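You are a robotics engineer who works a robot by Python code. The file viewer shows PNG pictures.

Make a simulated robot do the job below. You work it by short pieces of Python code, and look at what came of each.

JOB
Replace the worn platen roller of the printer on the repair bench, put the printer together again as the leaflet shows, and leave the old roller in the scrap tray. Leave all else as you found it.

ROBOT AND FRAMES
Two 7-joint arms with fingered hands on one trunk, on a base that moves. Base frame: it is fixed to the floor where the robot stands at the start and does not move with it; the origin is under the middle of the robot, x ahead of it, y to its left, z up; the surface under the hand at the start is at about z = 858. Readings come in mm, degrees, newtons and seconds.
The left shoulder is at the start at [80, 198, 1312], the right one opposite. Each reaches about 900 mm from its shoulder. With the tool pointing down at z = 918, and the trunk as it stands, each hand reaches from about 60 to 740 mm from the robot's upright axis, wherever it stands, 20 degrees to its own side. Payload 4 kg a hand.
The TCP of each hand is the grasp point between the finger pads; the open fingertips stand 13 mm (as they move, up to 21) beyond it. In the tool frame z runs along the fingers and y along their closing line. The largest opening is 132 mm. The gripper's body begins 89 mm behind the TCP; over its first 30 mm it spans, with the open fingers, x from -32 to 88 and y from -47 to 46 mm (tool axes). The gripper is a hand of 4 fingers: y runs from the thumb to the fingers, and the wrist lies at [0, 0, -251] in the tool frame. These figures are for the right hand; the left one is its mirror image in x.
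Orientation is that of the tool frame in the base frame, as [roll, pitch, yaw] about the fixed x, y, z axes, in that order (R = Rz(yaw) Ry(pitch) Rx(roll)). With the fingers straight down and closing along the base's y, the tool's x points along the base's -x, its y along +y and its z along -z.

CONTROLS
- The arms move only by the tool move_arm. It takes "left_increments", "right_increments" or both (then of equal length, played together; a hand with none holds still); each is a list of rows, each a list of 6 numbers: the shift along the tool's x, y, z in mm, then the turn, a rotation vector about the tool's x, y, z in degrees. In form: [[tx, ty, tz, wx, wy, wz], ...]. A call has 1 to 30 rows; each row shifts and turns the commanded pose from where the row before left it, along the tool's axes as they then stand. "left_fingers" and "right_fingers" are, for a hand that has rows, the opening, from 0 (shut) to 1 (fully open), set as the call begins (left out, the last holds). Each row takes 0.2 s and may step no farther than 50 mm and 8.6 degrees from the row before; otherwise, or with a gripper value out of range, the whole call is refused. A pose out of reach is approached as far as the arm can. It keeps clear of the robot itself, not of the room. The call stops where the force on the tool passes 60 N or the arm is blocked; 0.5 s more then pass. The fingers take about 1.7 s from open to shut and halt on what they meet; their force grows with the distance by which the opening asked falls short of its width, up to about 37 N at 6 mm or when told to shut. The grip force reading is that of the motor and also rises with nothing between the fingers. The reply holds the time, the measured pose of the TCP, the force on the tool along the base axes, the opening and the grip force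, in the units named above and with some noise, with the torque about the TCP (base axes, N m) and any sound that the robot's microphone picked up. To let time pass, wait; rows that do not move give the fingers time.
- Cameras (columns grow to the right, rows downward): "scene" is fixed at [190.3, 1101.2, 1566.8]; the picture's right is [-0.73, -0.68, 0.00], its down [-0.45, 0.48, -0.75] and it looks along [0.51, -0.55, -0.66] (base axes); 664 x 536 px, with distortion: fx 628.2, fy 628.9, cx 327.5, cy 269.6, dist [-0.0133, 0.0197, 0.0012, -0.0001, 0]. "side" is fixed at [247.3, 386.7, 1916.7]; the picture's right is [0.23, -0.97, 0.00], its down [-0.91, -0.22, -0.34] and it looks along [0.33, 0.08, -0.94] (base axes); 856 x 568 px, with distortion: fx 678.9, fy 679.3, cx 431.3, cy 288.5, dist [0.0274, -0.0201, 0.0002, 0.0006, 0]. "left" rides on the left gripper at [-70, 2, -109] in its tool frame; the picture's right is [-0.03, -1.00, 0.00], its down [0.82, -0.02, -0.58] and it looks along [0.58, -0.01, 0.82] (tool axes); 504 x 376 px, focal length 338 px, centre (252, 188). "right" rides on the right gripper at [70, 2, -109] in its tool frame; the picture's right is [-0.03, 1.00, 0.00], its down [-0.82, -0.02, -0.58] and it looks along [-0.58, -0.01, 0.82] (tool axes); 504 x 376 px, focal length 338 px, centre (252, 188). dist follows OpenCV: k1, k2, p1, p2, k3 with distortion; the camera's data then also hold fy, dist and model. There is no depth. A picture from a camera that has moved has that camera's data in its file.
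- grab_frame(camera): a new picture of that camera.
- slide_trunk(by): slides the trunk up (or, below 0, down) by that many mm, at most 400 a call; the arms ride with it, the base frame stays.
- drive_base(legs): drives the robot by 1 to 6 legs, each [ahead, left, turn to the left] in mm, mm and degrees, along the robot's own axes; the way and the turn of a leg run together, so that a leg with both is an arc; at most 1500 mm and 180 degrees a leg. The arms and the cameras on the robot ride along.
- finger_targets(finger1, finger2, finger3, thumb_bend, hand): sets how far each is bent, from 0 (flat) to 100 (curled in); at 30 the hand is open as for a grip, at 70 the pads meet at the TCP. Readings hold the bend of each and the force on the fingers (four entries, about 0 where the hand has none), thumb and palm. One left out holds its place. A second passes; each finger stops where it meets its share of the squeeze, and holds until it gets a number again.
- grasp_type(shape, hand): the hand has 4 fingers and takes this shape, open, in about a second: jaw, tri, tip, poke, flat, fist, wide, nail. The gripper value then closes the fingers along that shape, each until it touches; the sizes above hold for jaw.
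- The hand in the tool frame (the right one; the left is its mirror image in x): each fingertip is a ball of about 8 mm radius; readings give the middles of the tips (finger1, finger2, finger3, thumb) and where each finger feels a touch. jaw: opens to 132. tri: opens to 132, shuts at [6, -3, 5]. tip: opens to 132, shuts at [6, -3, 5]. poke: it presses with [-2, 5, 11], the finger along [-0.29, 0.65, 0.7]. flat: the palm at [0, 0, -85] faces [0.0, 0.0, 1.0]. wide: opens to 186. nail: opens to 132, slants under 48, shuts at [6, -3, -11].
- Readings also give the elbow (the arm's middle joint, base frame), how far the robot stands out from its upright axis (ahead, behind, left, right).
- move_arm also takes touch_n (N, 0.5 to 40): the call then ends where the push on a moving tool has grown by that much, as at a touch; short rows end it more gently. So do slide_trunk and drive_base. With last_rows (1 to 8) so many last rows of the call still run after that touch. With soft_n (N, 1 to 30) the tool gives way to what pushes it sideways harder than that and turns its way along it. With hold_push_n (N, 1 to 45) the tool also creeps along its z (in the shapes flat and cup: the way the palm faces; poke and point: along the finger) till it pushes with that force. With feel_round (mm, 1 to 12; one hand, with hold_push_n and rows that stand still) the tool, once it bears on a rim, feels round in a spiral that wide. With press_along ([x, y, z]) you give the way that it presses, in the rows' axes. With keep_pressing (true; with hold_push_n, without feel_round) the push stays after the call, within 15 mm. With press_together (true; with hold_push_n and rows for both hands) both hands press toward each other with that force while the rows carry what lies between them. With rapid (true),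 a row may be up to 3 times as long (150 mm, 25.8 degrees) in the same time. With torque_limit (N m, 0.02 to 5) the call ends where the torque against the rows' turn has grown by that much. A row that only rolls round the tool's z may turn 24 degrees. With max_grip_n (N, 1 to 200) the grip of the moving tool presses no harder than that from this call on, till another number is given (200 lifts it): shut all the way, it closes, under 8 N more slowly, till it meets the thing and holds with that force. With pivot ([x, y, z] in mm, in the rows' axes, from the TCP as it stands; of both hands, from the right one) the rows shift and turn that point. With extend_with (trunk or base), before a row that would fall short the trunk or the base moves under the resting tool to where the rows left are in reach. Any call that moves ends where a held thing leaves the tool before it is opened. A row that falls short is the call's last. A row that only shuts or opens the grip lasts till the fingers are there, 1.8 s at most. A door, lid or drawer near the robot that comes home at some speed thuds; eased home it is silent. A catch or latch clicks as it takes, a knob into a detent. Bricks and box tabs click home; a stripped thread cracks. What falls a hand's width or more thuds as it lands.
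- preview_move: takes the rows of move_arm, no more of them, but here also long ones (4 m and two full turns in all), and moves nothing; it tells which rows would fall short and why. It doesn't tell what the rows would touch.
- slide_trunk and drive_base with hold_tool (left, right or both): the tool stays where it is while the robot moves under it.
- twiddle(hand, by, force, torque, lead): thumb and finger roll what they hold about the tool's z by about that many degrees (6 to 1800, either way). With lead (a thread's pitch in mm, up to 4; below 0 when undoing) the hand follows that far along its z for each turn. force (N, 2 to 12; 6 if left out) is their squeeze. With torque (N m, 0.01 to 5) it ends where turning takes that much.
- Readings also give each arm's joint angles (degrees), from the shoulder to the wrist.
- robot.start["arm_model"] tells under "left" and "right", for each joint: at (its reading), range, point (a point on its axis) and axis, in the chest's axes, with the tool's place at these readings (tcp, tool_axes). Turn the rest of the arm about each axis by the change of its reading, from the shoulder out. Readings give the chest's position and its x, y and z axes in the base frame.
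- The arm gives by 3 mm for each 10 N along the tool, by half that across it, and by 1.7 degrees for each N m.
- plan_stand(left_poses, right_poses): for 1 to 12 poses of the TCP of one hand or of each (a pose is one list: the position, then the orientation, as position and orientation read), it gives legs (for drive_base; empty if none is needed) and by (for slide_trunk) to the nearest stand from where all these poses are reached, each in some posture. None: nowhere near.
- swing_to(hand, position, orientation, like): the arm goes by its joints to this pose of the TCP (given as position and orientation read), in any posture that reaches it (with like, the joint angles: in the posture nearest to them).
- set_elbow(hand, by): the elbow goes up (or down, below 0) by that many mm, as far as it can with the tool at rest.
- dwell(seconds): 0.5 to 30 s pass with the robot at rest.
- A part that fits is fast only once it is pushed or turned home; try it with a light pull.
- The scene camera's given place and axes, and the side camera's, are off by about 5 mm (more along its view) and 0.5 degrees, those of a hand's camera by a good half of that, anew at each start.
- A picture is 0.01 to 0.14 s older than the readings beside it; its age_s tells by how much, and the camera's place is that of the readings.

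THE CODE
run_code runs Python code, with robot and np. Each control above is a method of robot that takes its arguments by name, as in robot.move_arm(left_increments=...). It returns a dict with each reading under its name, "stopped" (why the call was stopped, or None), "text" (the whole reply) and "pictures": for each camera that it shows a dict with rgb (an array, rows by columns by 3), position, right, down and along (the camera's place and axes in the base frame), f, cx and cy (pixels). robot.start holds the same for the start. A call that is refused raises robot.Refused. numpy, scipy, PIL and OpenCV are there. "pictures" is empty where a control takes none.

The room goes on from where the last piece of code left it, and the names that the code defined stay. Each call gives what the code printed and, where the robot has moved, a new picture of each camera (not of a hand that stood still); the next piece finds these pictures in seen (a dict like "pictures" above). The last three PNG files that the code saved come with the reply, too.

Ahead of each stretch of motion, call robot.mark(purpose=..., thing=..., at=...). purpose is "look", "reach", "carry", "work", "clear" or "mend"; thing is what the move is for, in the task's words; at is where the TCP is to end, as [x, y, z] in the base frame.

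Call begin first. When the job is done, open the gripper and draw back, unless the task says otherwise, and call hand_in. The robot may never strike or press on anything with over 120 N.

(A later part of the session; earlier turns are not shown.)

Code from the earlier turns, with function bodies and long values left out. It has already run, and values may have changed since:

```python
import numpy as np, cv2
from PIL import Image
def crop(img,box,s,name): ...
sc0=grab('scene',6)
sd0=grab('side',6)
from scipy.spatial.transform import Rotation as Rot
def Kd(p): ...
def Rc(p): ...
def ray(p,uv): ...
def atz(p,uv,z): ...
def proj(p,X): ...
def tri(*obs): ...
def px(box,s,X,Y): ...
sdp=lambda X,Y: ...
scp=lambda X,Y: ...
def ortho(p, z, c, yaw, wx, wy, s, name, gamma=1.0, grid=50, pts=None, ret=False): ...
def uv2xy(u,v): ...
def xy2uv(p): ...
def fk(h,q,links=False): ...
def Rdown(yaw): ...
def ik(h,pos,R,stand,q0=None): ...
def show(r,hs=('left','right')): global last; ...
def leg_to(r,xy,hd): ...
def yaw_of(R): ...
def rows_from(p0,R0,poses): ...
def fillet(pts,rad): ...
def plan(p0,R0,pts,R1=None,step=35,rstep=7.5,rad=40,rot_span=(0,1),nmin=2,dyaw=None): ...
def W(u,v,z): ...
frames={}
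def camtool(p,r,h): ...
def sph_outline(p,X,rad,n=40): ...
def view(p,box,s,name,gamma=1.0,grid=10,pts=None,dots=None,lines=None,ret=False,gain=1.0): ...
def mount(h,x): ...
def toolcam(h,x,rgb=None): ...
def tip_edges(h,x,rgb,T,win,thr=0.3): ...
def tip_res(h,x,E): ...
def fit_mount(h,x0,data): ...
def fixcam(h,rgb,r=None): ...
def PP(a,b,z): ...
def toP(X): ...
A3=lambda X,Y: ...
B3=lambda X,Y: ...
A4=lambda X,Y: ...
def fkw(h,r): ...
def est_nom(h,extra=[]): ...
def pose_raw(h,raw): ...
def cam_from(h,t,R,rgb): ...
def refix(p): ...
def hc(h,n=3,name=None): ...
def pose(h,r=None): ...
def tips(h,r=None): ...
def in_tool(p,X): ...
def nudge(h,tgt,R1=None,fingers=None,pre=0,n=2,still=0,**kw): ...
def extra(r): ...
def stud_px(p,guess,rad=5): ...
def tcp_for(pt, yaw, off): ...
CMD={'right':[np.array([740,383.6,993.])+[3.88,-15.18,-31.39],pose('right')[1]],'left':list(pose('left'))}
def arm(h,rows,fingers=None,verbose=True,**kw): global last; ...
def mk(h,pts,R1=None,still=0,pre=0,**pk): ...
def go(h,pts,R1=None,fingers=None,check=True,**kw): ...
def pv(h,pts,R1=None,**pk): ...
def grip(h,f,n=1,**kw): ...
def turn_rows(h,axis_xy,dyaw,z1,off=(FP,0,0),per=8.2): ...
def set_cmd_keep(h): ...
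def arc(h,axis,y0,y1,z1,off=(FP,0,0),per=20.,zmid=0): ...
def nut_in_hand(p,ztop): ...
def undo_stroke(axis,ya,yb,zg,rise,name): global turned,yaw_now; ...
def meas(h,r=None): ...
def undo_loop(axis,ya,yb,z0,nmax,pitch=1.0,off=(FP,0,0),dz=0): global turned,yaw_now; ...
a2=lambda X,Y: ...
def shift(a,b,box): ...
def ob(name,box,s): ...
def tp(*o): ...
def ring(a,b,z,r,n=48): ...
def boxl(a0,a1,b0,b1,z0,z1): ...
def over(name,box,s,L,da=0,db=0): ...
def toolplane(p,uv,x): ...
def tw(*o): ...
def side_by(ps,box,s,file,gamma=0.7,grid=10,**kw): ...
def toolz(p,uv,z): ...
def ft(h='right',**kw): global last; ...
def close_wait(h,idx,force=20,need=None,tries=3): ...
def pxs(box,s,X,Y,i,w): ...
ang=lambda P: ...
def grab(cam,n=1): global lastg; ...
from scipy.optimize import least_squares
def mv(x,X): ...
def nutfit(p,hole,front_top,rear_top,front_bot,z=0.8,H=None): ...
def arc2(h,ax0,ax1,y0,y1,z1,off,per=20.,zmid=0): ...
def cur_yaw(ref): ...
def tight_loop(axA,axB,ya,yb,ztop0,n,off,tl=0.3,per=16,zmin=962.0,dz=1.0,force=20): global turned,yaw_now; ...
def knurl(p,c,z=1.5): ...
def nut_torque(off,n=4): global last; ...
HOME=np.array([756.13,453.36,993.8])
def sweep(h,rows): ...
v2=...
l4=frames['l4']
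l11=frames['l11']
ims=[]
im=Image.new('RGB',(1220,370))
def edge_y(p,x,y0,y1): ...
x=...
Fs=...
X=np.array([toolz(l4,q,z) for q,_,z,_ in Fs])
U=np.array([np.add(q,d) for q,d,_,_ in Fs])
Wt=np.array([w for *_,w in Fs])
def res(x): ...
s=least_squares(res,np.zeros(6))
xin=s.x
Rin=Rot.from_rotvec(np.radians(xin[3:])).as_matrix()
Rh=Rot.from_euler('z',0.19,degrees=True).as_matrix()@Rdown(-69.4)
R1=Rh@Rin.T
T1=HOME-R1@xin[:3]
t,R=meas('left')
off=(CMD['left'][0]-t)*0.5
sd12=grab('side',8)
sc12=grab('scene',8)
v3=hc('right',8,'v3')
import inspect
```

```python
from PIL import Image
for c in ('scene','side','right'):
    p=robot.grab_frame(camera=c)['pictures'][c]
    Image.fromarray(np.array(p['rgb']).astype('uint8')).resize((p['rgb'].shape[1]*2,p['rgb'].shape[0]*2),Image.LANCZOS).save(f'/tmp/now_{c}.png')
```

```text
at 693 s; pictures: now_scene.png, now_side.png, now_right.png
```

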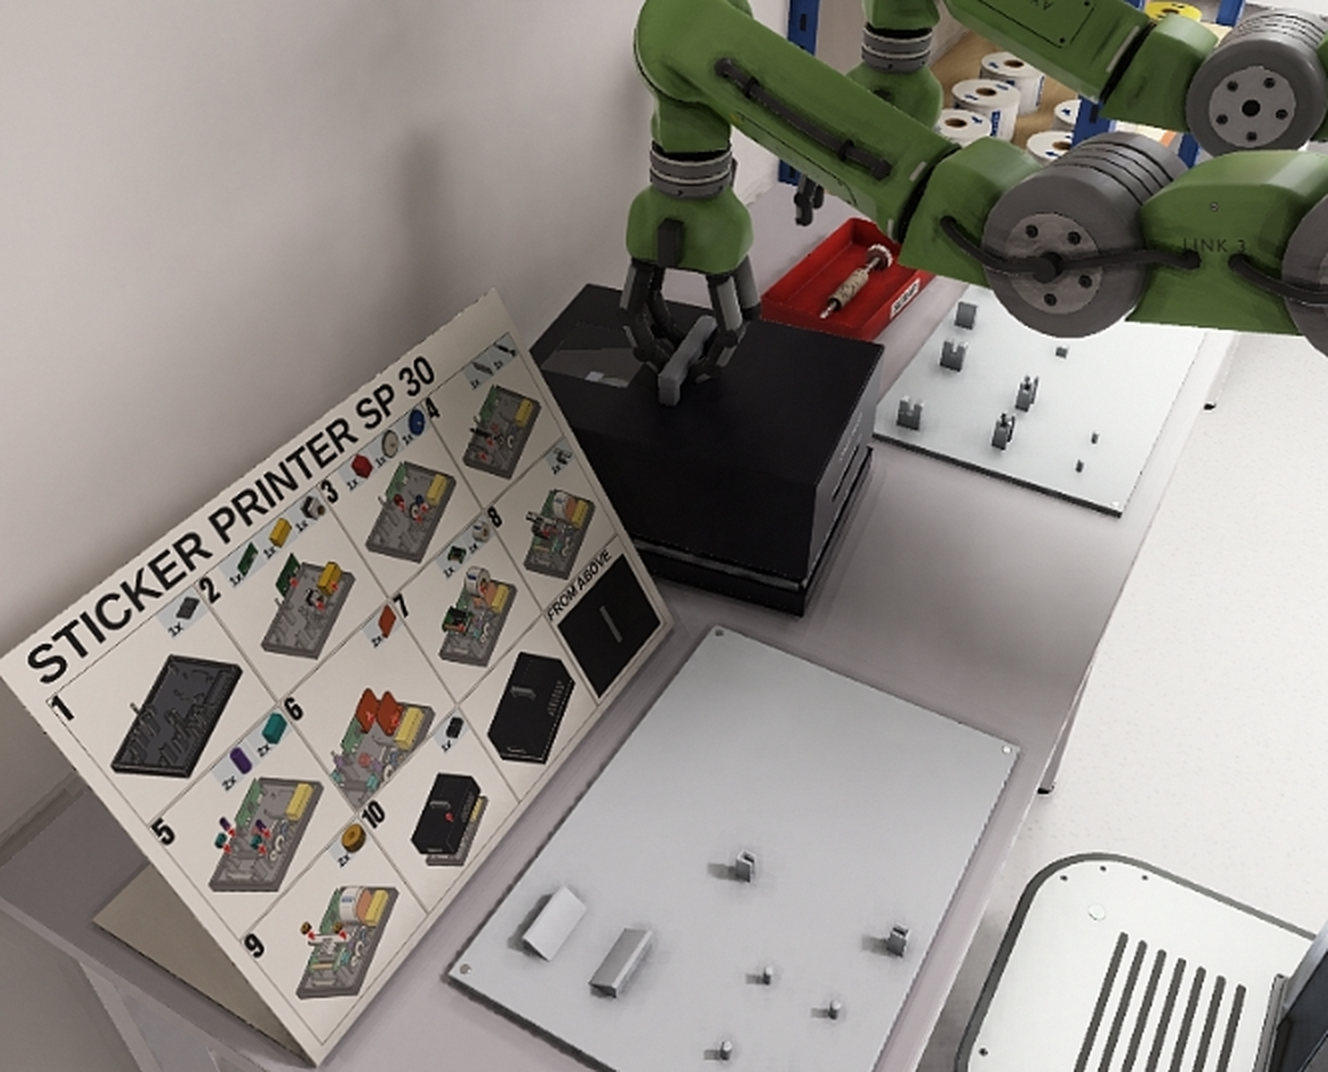

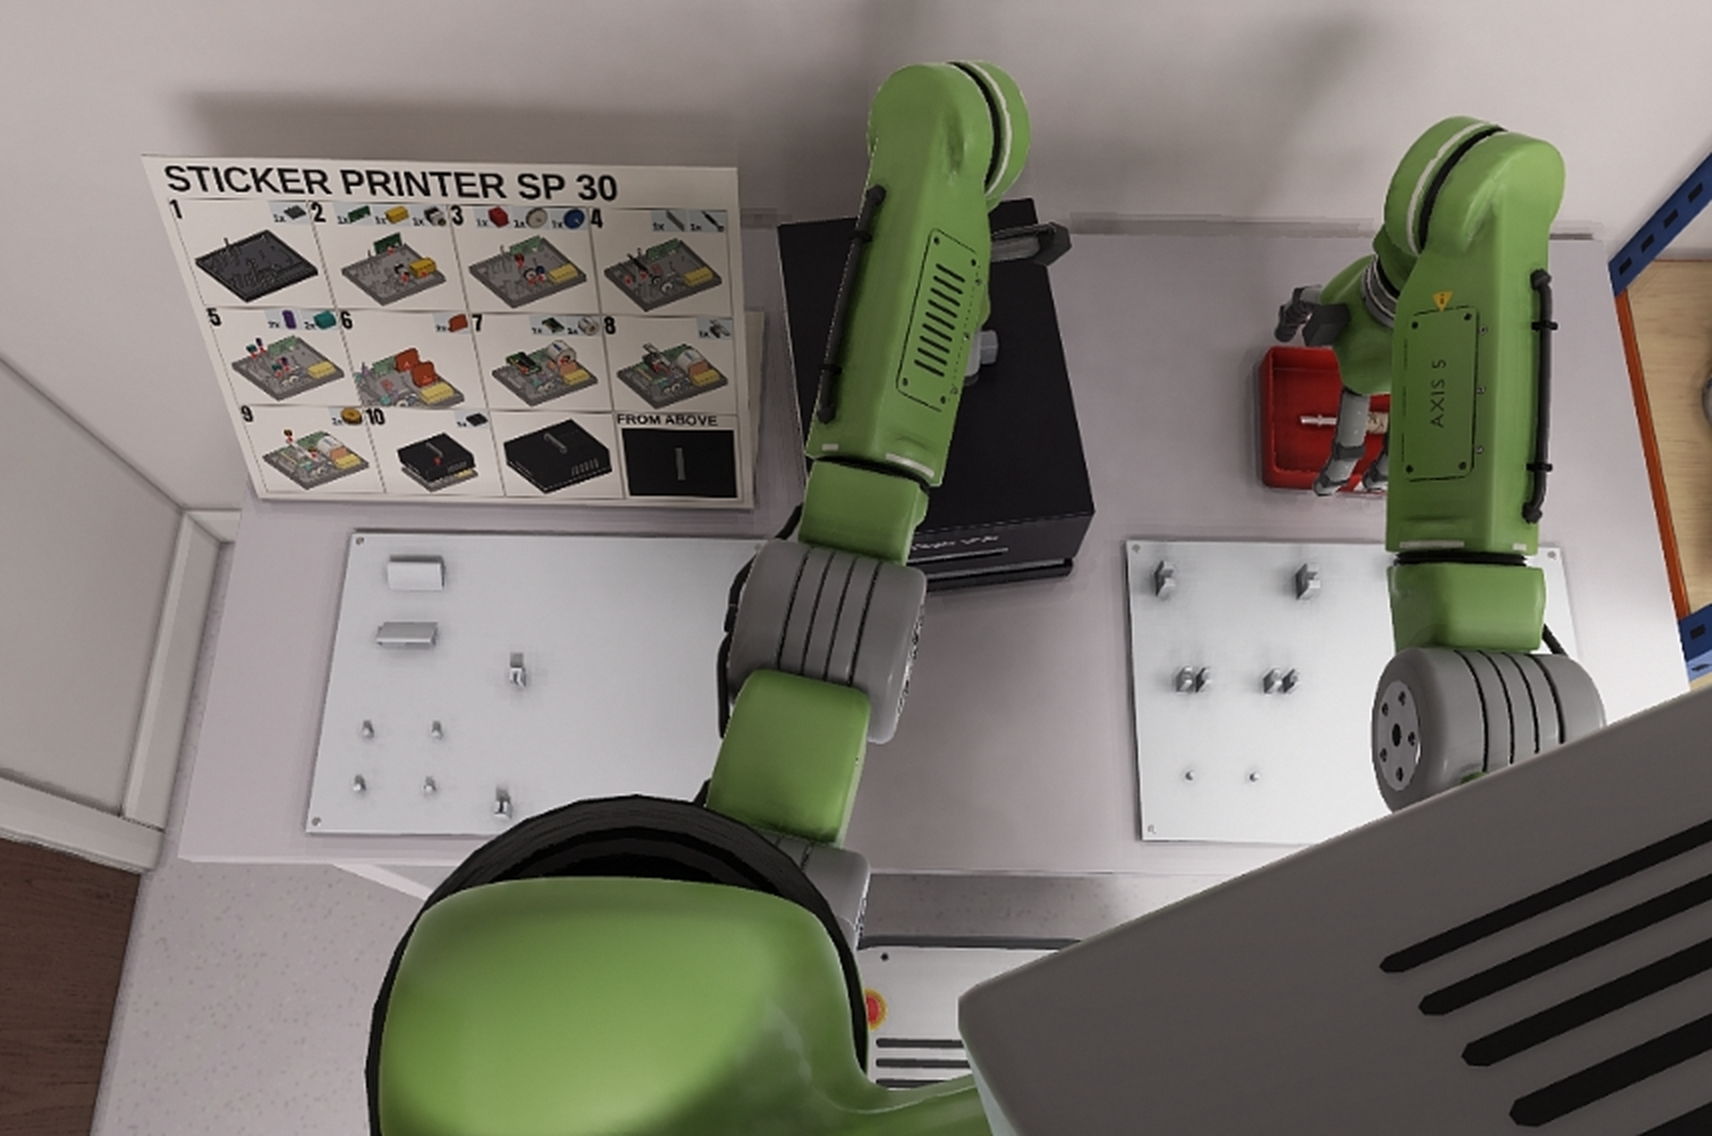

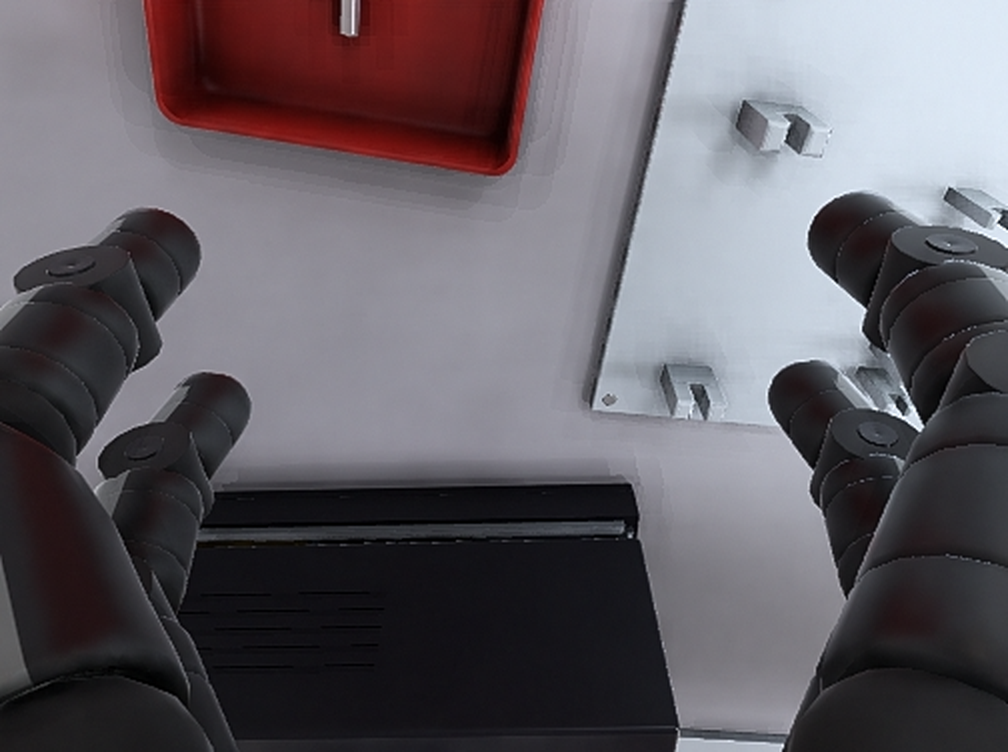

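```python
robot.mark(purpose='work',thing='printer cover',at=[float(x) for x in T1])
xy=np.array([756.6,454.25])
r=go('left',[[xy[0],xy[1],1004.0],[xy[0],xy[1],991.0]],R1,step=2.5,rad=1.0,touch_n=14)
print(r.get('heard'))
v4=hc('right',3,'v4'); sc13=grab('scene',3); sd13=grab('side',3)
side_by([frames['v3'] if 'v3' in frames else v4,v4],(230,220,360,330),5,'/tmp/a.png',gamma=0.5)
side_by([sc0,sc13],(260,130,460,330),3.5,'/tmp/b.png',gamma=0.5)
```

```text
t695.1 left at [755.92 454.43 993.83] yaw -69.6 tilt [ 0.24 -0.1 ] err [-0.68  0.18  2.83] F [ 1.1  1.7 -0.3] mean None M [-0.03, 0.02, -0.08] w 13.6 ff [33.8, 35.5, 32.5, 0.0, 34.6] j [-12, 18, 41, 44, 135, 128, 154]
   tips [[-17.8, 11.4, 4.2], [18.4, 11.2, 3.8], [17.5, -13.7, 4.4], [-18.8, -13.8, 4.5]] touch [[-18.5, 6.9, 3.7], [17.8, 7.7, 4.3], [18.0, -8.5, 4.3], [-18.3, -9.0, 3.8]]
None
at 695 s; pictures: scene, left, side, a.png, b.png
```

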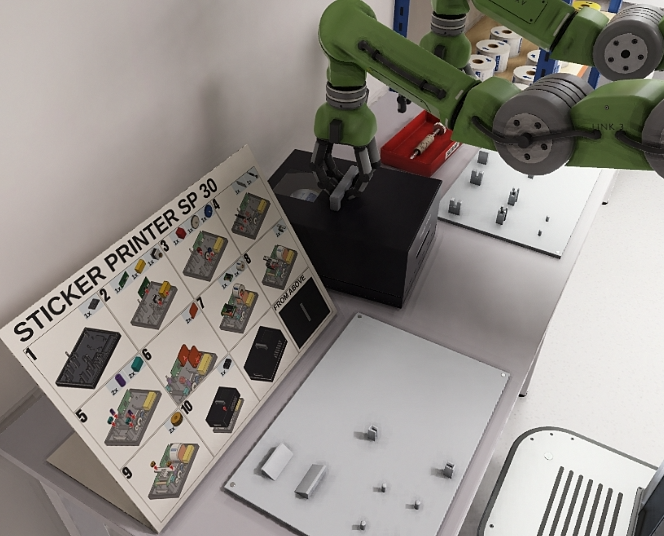

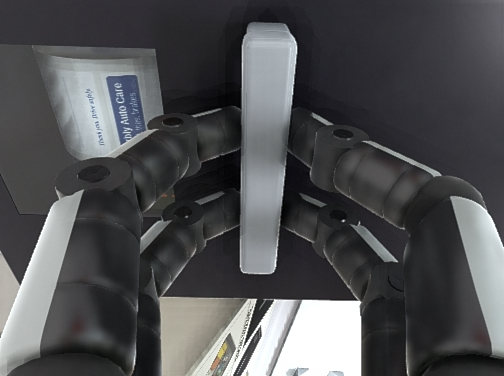

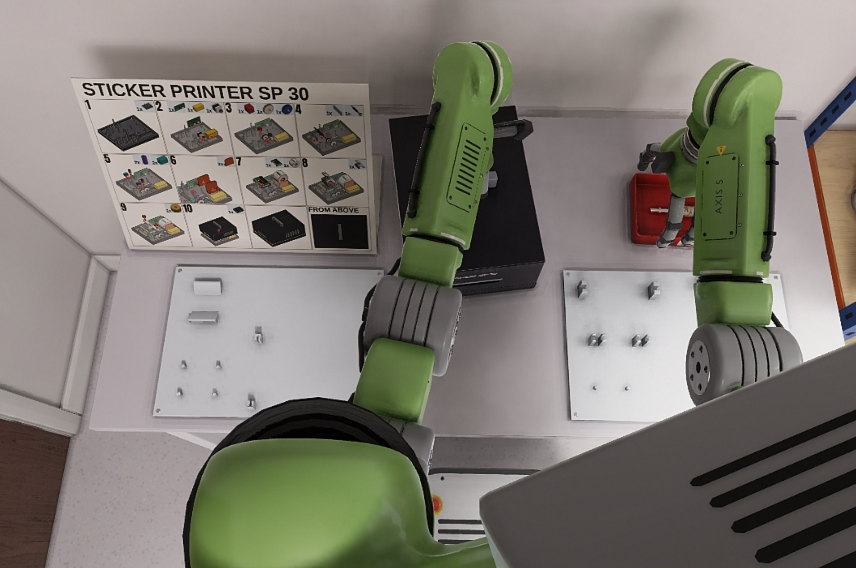

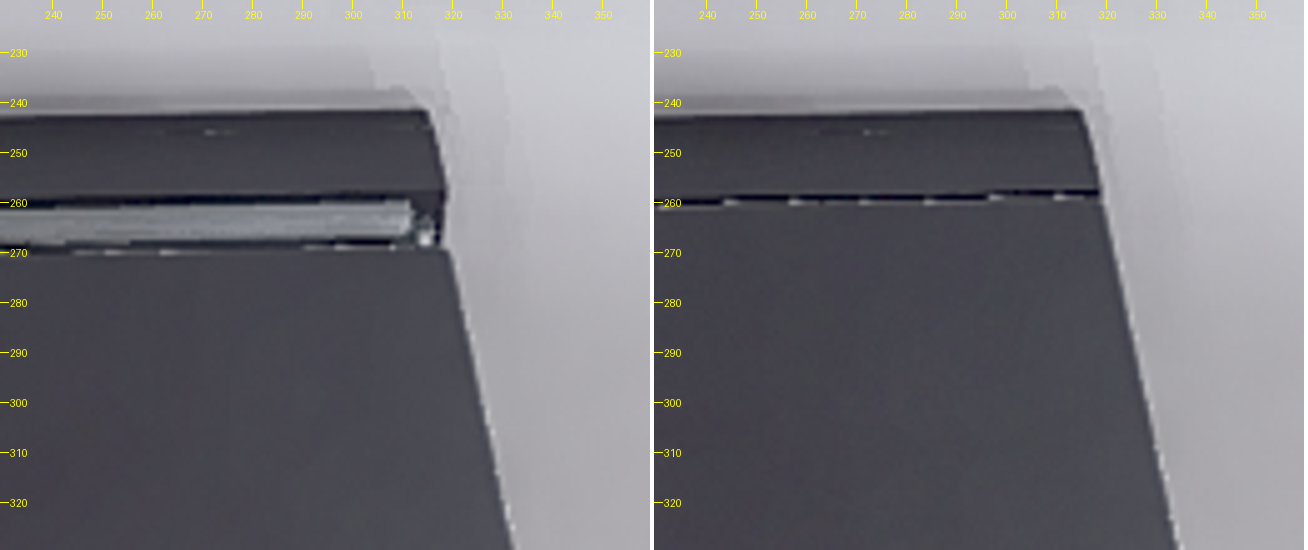

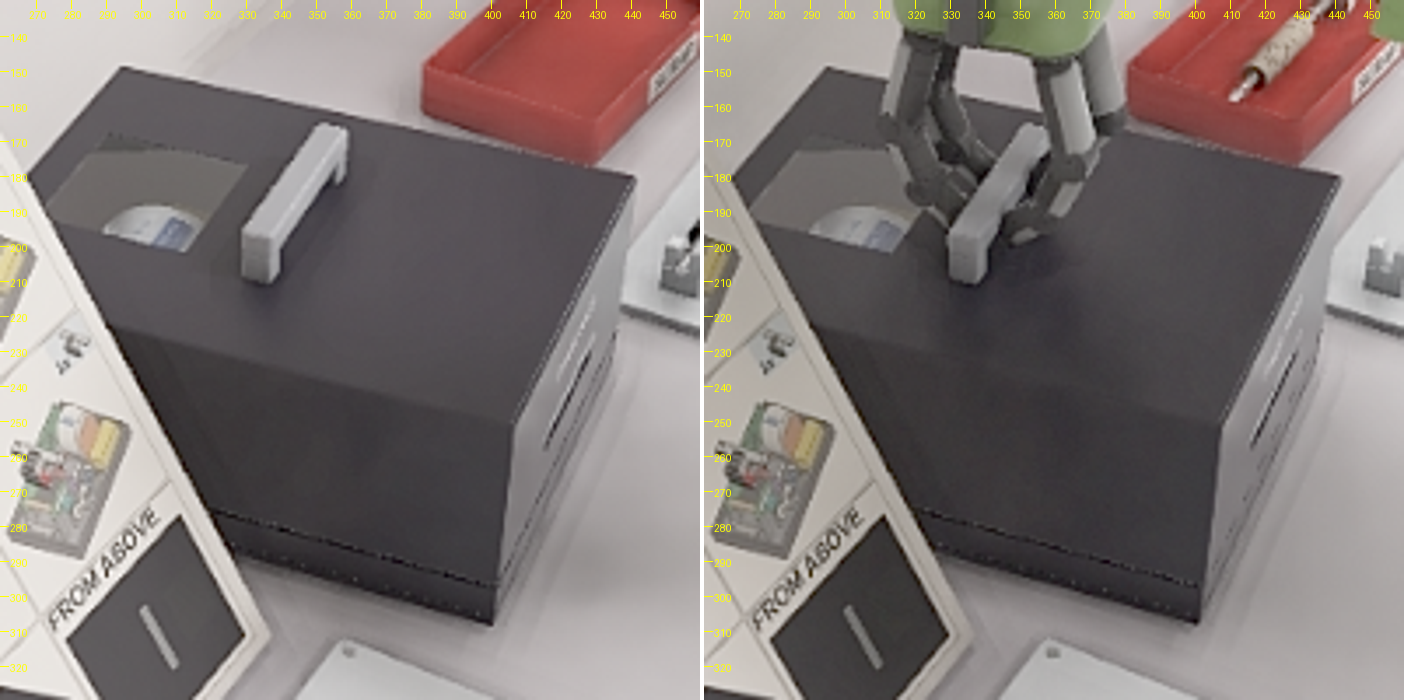

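```python
t=CMD['left'][0]
r=go('left',[[t[0]-0.2,t[1],985.5]],R1,step=1.5,touch_n=18)
print(r.get('heard')); print(r['text'][-600:])
v5=hc('right',3,'v5'); sc14=grab('scene',3)
side_by([v4,v5],(230,220,360,330),5,'/tmp/a.png',gamma=0.5)
side_by([sc0,sc14],(260,130,460,330),3.5,'/tmp/b.png',gamma=0.5)
```

```text
t696.6 left at [756.63 453.08 991.8 ] yaw -69.6 tilt [ 0.51 -0.22] err [ 0.4  -1.21  6.3 ] F [-1.7  3.7 12.3] mean None M [-0.06, 0.06, -0.08] w 13.7 ff [34.2, 37.3, 34.5, 0.0, 37.7] j [-12, 18, 42, 42, 136, 126, 155]
   ['heard: snap']
   tips [[-17.8, 11.4, 4.2], [18.4, 11.2, 3.8], [17.5, -13.7, 4.4], [-18.8, -13.8, 4.5]] touch [[-18.8, 7.3, 4.5], [18.2, 7.3, 3.7], [17.9, -9.6, 3.7], [-19.4, -7.9, 3.5]]
snap
 36.0, 36.0, 36.0]
right_finger forces: [0.0, 0.0, 0.1, 0.1, 0.1, 0.0]
right_fingertips: [[18.5, 64.2, 6.9], [-17.9, 64.1, 5.8], [-17.2, -64.0, 5.7], [19.3, -63.6, 5.1]]
right_joint angles: [1.5, 5.0, 48.7, 54.9, 126.6, 139.0, -62.6]
right_elbow: [485.2, 97.4, 1197.9]
left joints allow a turn about the tool's z of: [340.0, -20.0]
trunk travel left (down, up): [-842.0, -2.0]
robot x, y, heading: [199.7, 239.1, 12.3]
stands out: [649.0, 275.0, 278.0, 306.0]
chest position: [198.9, 237.7, 1433.0]
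chest axes: [[0.9763, 0.2163, -0.0009], [-0.2163, 0.9763, 0.0001], [0.0009, 0.0001, 1.0]]
heard: snap
at 697 s; pictures: scene, side, a.png, b.png
```

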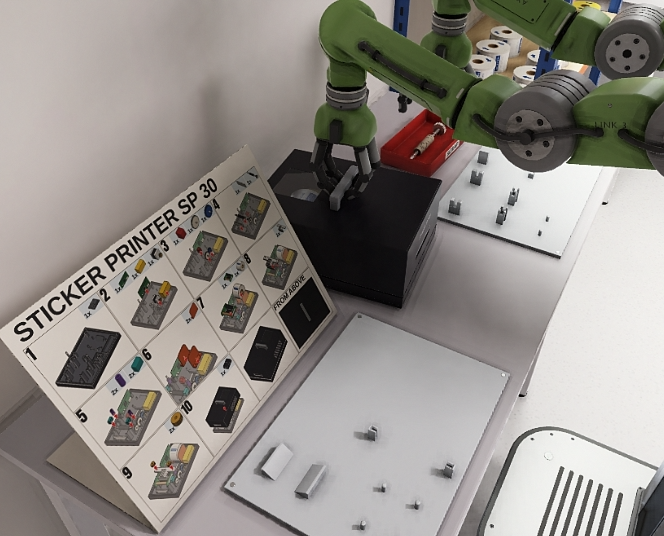

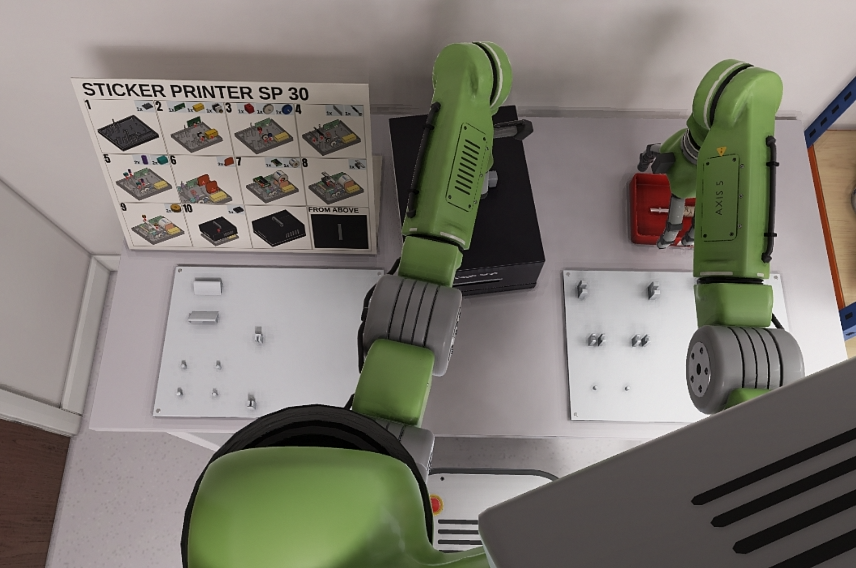

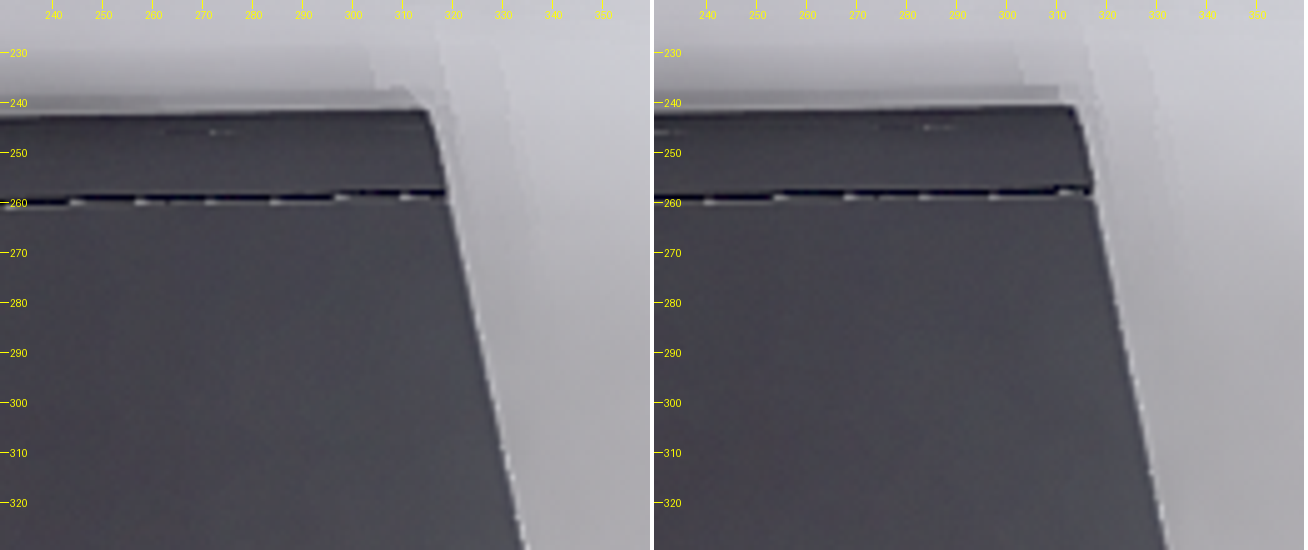

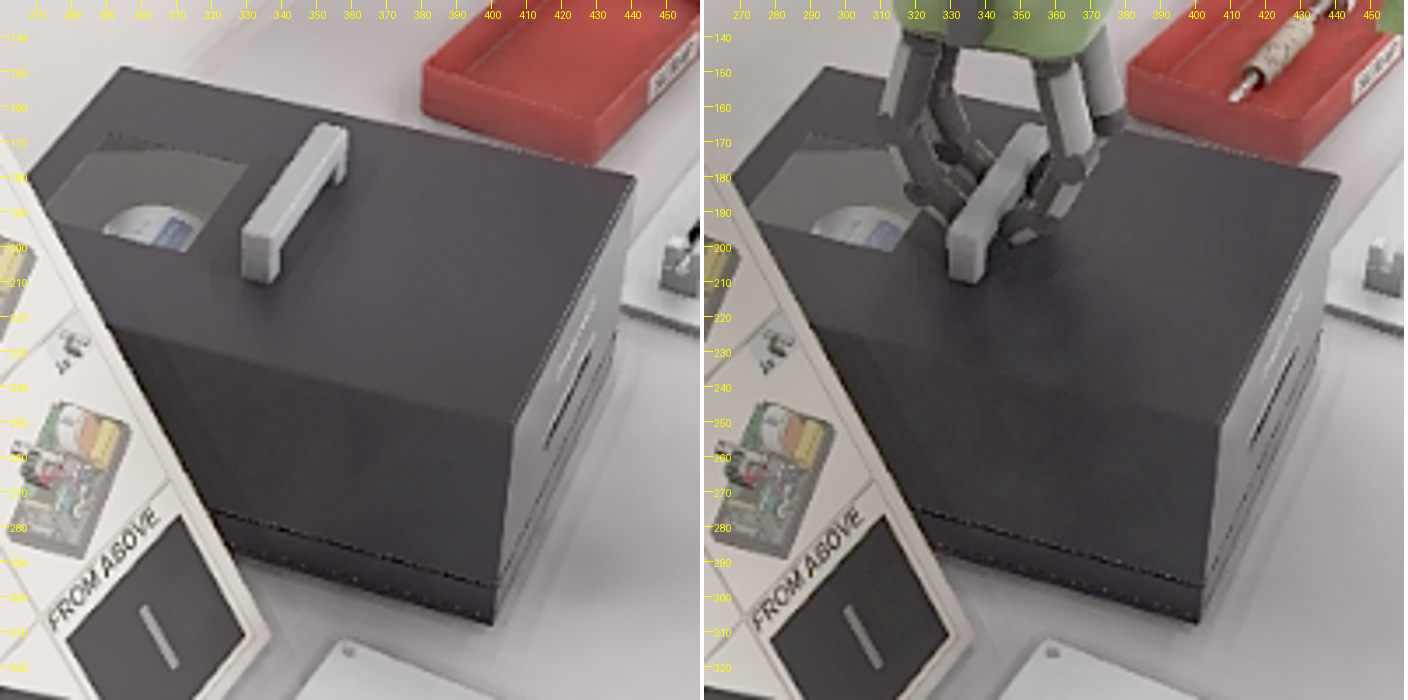

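```python
t=meas('left')[0]
print('uv now',xy2uv(t[:2]) if True else '')
for tgt in ([610,480,1085],[600,520,1085],[620,450,1085]):
    print(tgt,xy2uv(np.array(tgt[:2],float)),toP(tgt))
    rows=[[0,0,-3,0,0,0],[0,0,-2.5,0,0,0],[0]*6,[0]*6]+plan(np.array([t[0],t[1],991.]),R1,np.array([[t[0],t[1],1060.],tgt],float),Rdown(-69.5),step=30,rad=35)
    print(len(rows),robot.preview_move(left_increments=[[float(x) for x in q] for q in rows])['text'][:300])
print(np.round(rows,1))
```

```text
uv now [109.1   -0.54]
[610, 480, 1085] [-28.23  57.47] [ -88.4   76.8 1085. ]
14 every row is in reach
left fingertips at the last pose, as now bent (base frame): [[626.0, 468.0, 1079.0], [614.0, 501.0, 1079.0], [591.0, 493.0, 1079.0], [604.0, 458.0, 1079.0]]
[600, 520, 1085] [-29.34  98.69] [ -83.8  117.8 1085. ]
15 every row is in reach
left fingertips at the last pose, as now bent (base frame): [[616.0, 507.0, 1079.0], [604.0, 541.0, 1079.0], [581.0, 533.0, 1079.0], [594.0, 498.0, 1079.0]]
[620, 450, 1085] [-24.96  26.02] [ -89.5   45.2 1085. ]
13 every row is in reach
left fingertips at the last pose, as now bent (base frame): [[636.0, 438.0, 1078.0], [623.0, 471.0, 1078.0], [601.0, 463.0, 1078.0], [614.0, 428.0, 1078.0]]
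[[  0.    0.   -3.    0.    0.    0. ]
 [  0.    0.   -2.5   0.    0.    0. ]
 [  0.    0.    0.    0.    0.    0. ]
 [  0.    0.    0.    0.    0.    0. ]
 [ -0.    0.   -6.5   0.    0.   -0. ]
 [ -0.1   0.1 -19.5   0.    0.   -0. ]
 [  1.2  -3.6 -28.3   0.    0.   -0. ]
 [  7.  -20.2 -18.7   0.    0.   -0. ]
 [  9.4 -27.   -6.    0.    0.   -0. ]
 [  9.4 -27.2  -5.3   0.    0.   -0. ]
 [  9.3 -26.8  -5.2   0.    0.   -0. ]
 [  6.3 -18.1  -3.5   0.    0.   -0. ]
 [  2.1  -6.   -1.2   0.    0.   -0. ]]
at 697 s; pictures: scene, side
```

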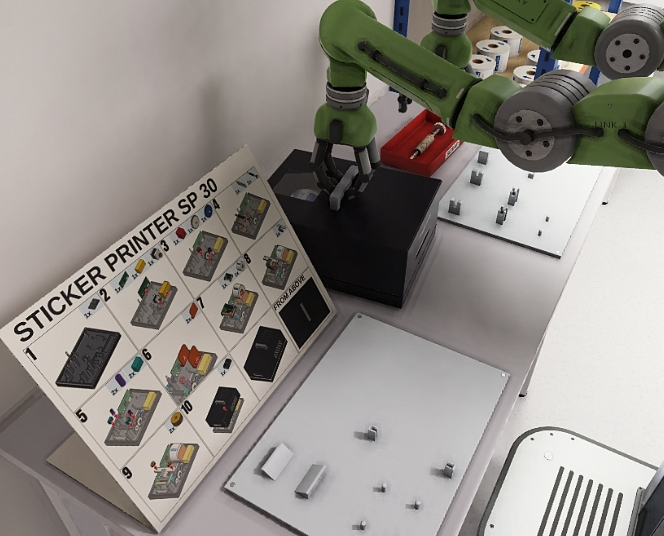

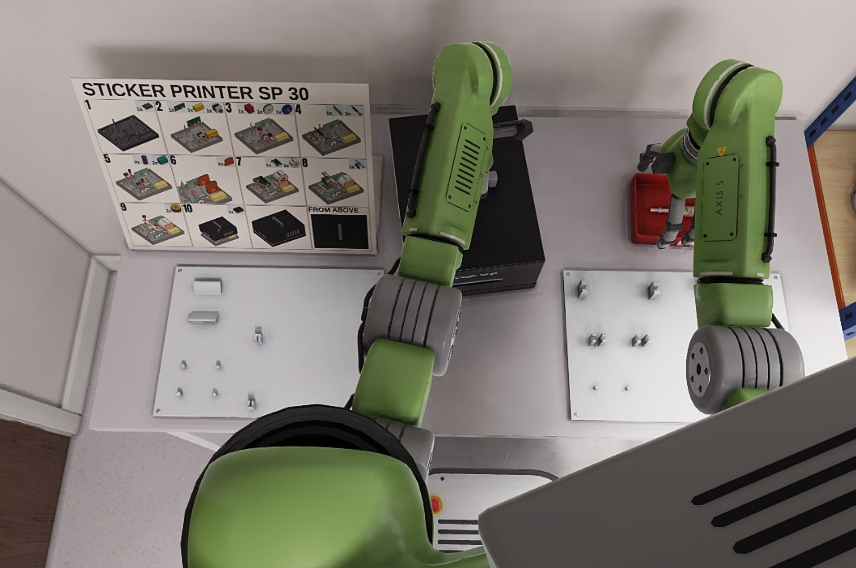

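```python
tgt=[610.,480.,1085.]
robot.mark(purpose='clear',thing='printer cover',at=tgt)
r=arm('left',[[0,0,-3,0,0,0],[0,0,-2.5,0,0,0],[0]*6],0.4)
print('heard',r.get('heard'))
ff=r['left_finger forces']
if r['left_width']>22 and max(ff[:5])<2 and not r.get('heard'):
    CMD['left']=list(meas('left',r))
    t=CMD['left'][0]
    r=go('left',[[t[0],t[1],1062.],tgt],None,step=30,rad=30)
    print('heard',r.get('heard'))
sc15=grab('scene',4); sd15=grab('side',4); v6=hc('right',3,'v6')
side_by([sc0,sc15],(260,130,460,330),3.5,'/tmp/b.png',gamma=0.5)
side_by([sd0,sd15],(370,90,570,310),3.2,'/tmp/c.png',gamma=0.5)
side_by([v5,v6],(90,220,360,376),2.8,'/tmp/a.png',gamma=0.5,grid=20)
```

```text
t697.7 left at [756.75 453.06 989.72] yaw -69.5 tilt [ 0.24 -0.08] err [ 0.17 -0.05 -7.58] F [-0.5  0.3  0. ] mean None M [0.03, -0.01, -0.01] w 36.5 ff [0.0, 0.1, 0.0, 0.0, 0.0] j [-12, 17, 42, 42, 136, 126, 155]
heard None
t700.9 left at [ 608.98  480.53 1084.02] yaw -69.5 tilt [ 0.23 -0.09] err [-1.02  0.53 -0.98] F [ 0.   0.9 -0.3] mean None M [-0.01, 0.02, -0.01] w 53.1 ff [0.0, 0.0, 0.0, 0.0, 0.1] j [-7, -29, 90, 55, 114, 155, 129]
heard None
at 701 s; pictures: scene, left, side, b.png, c.png, a.png
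```

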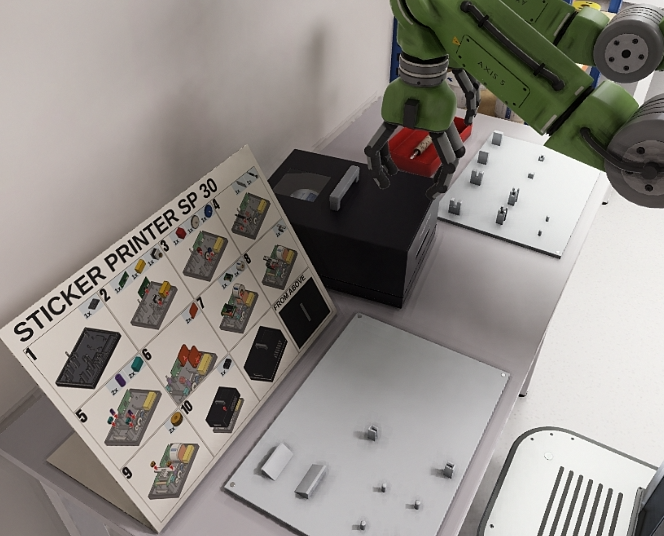

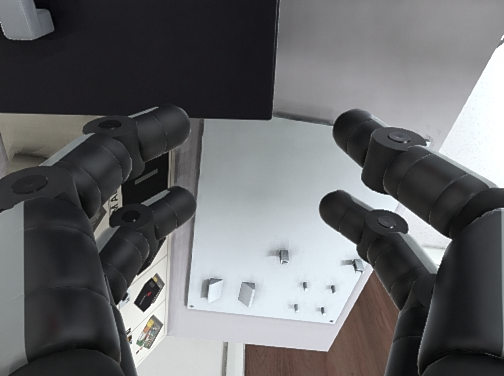

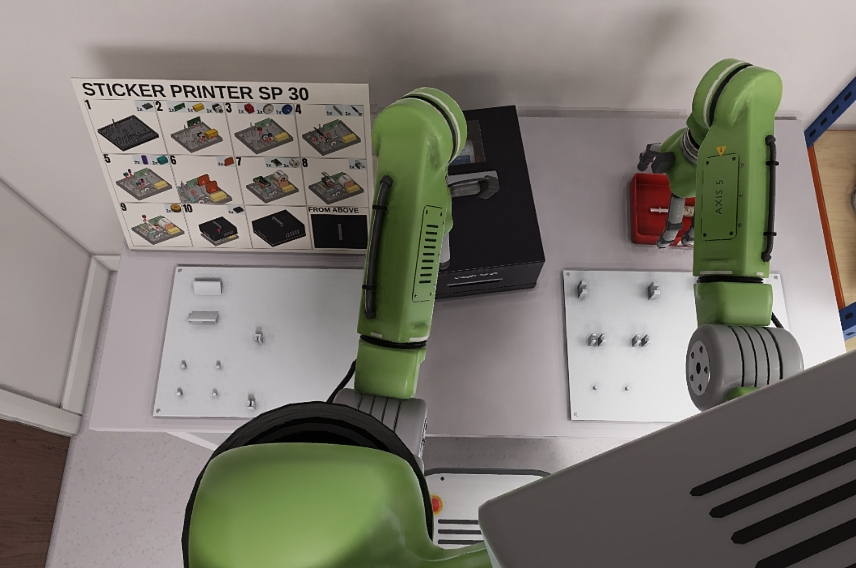

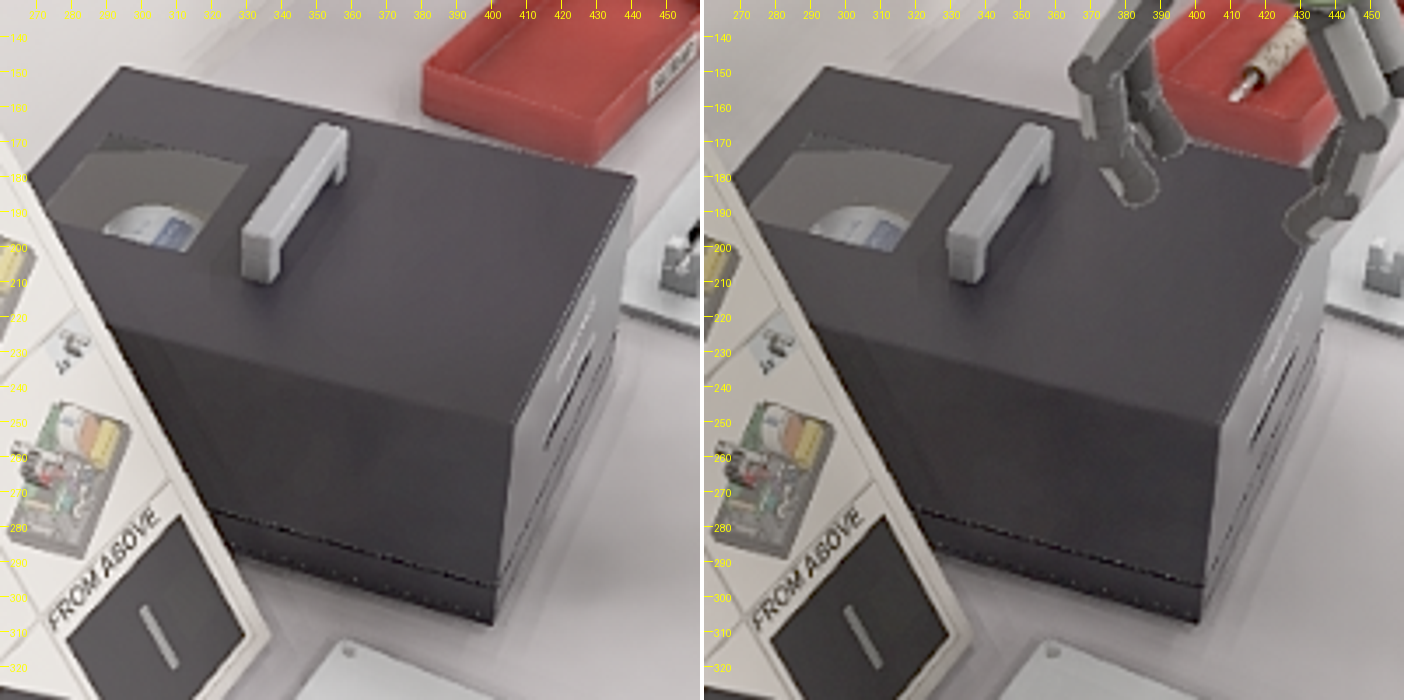

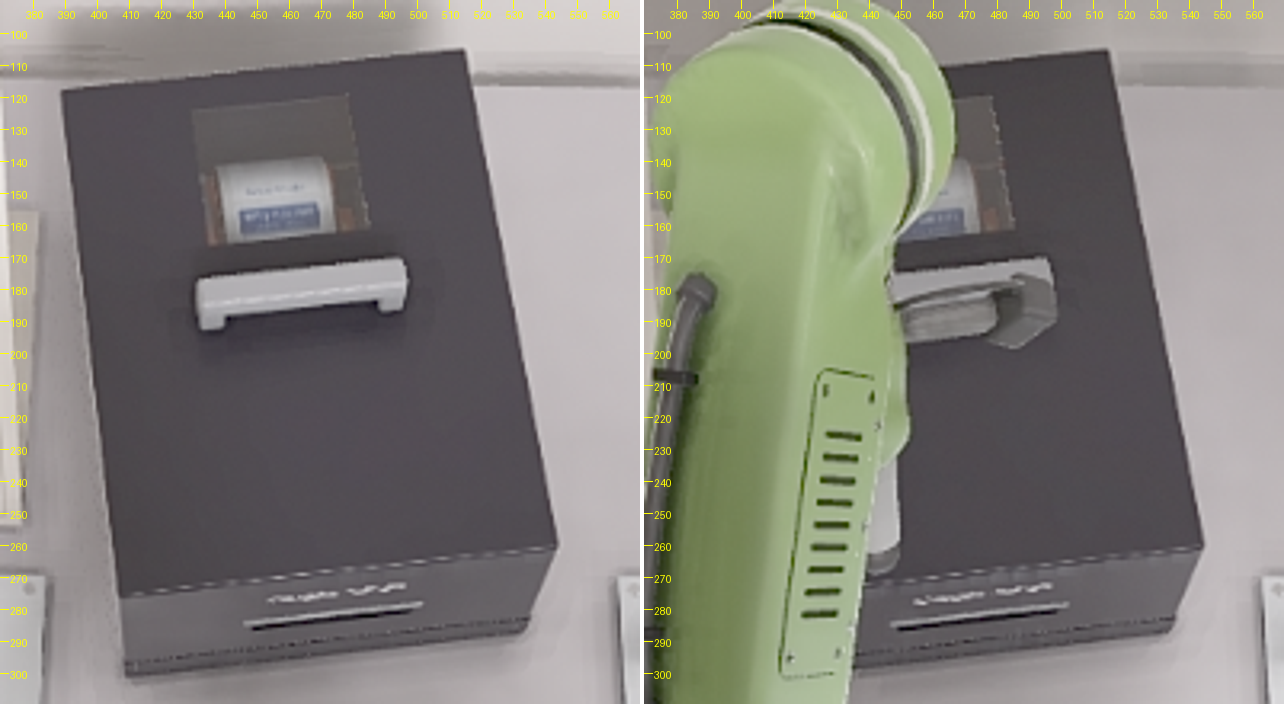

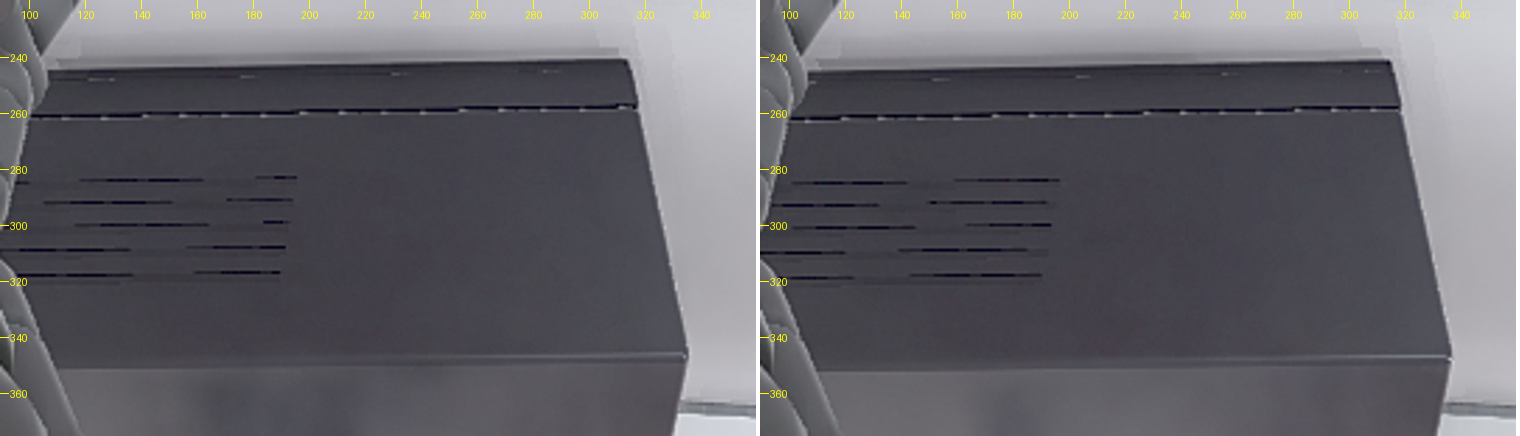

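```python
side_by([sd0,sd15],(60,50,856,450),1.15,'/tmp/c.png',gamma=0.8,grid=0)
side_by([sc0,sc15],(0,60,664,536),1.35,'/tmp/b.png',gamma=0.8,grid=0)
r=robot.grab_frame(camera='side'); print(r['text'][:900])
```

```text
taken
at 701 s; pictures: c.png, b.png
```

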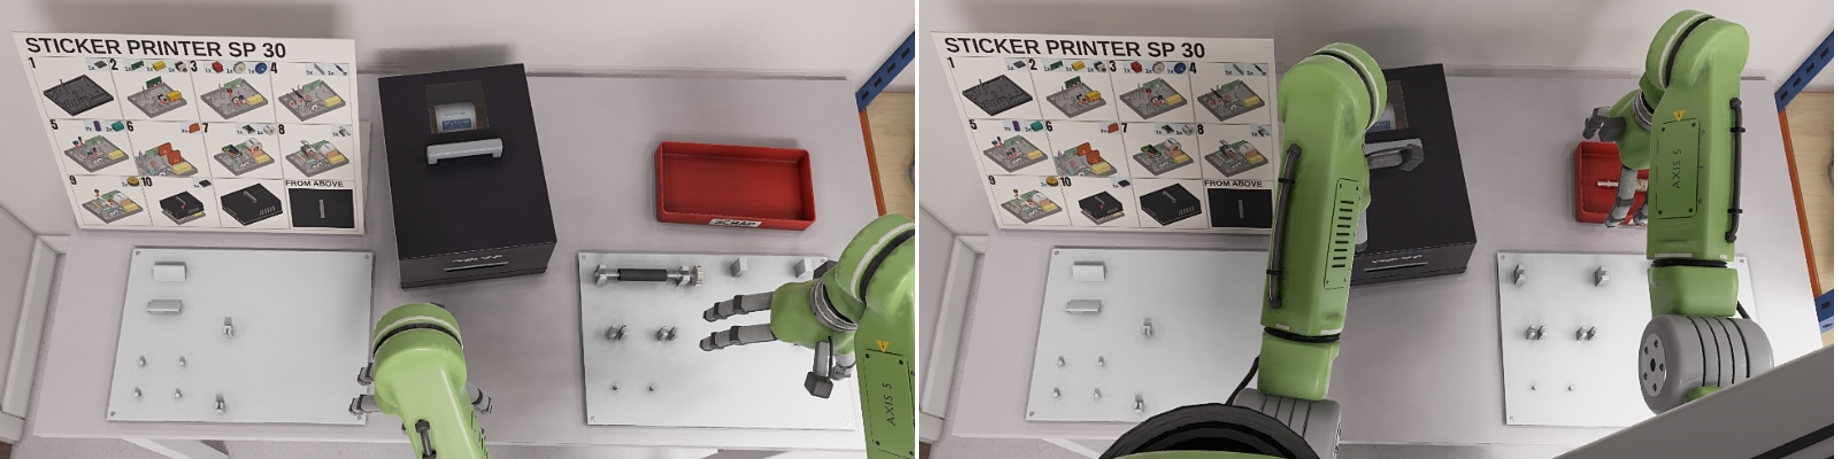

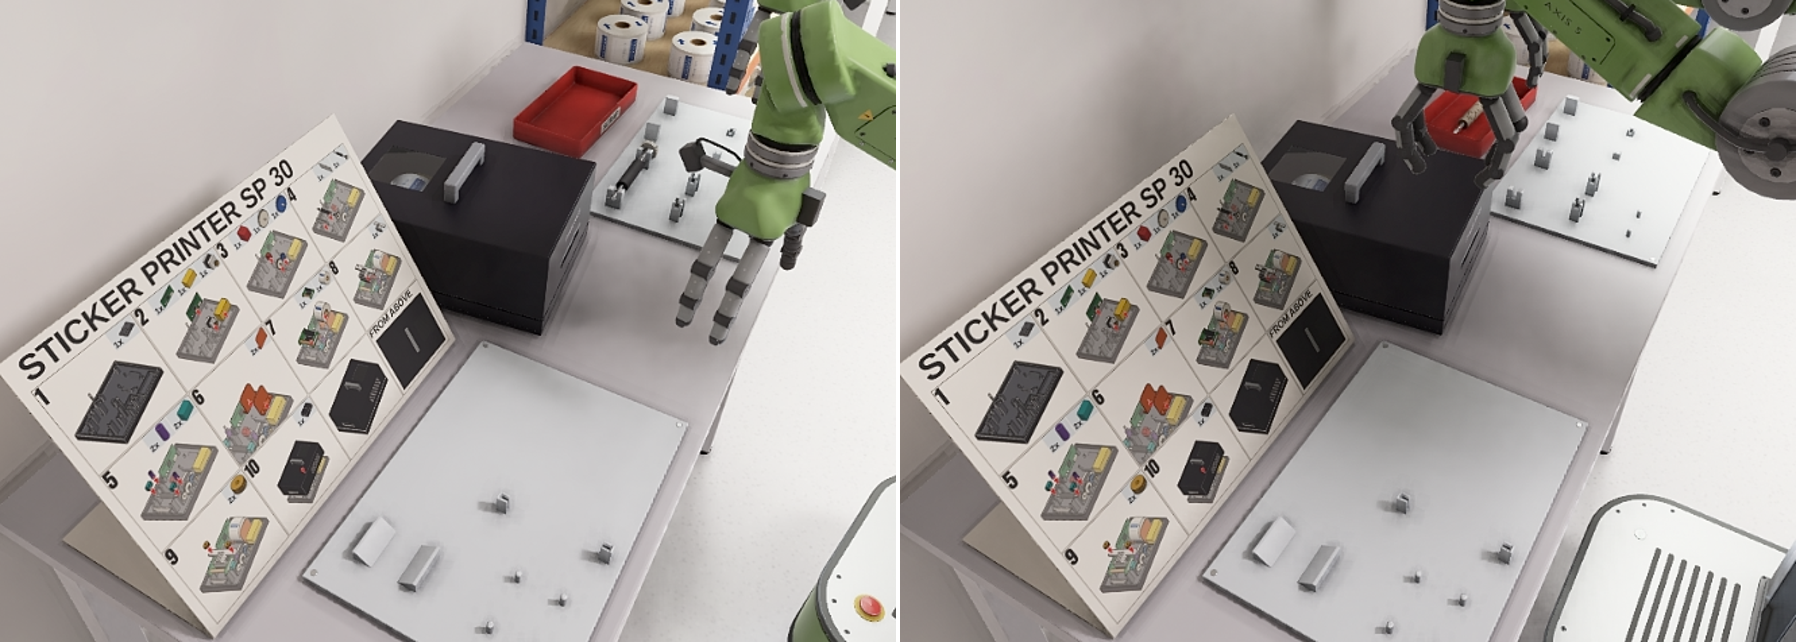

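Request:
hand_in()

```text
Handed in.
```

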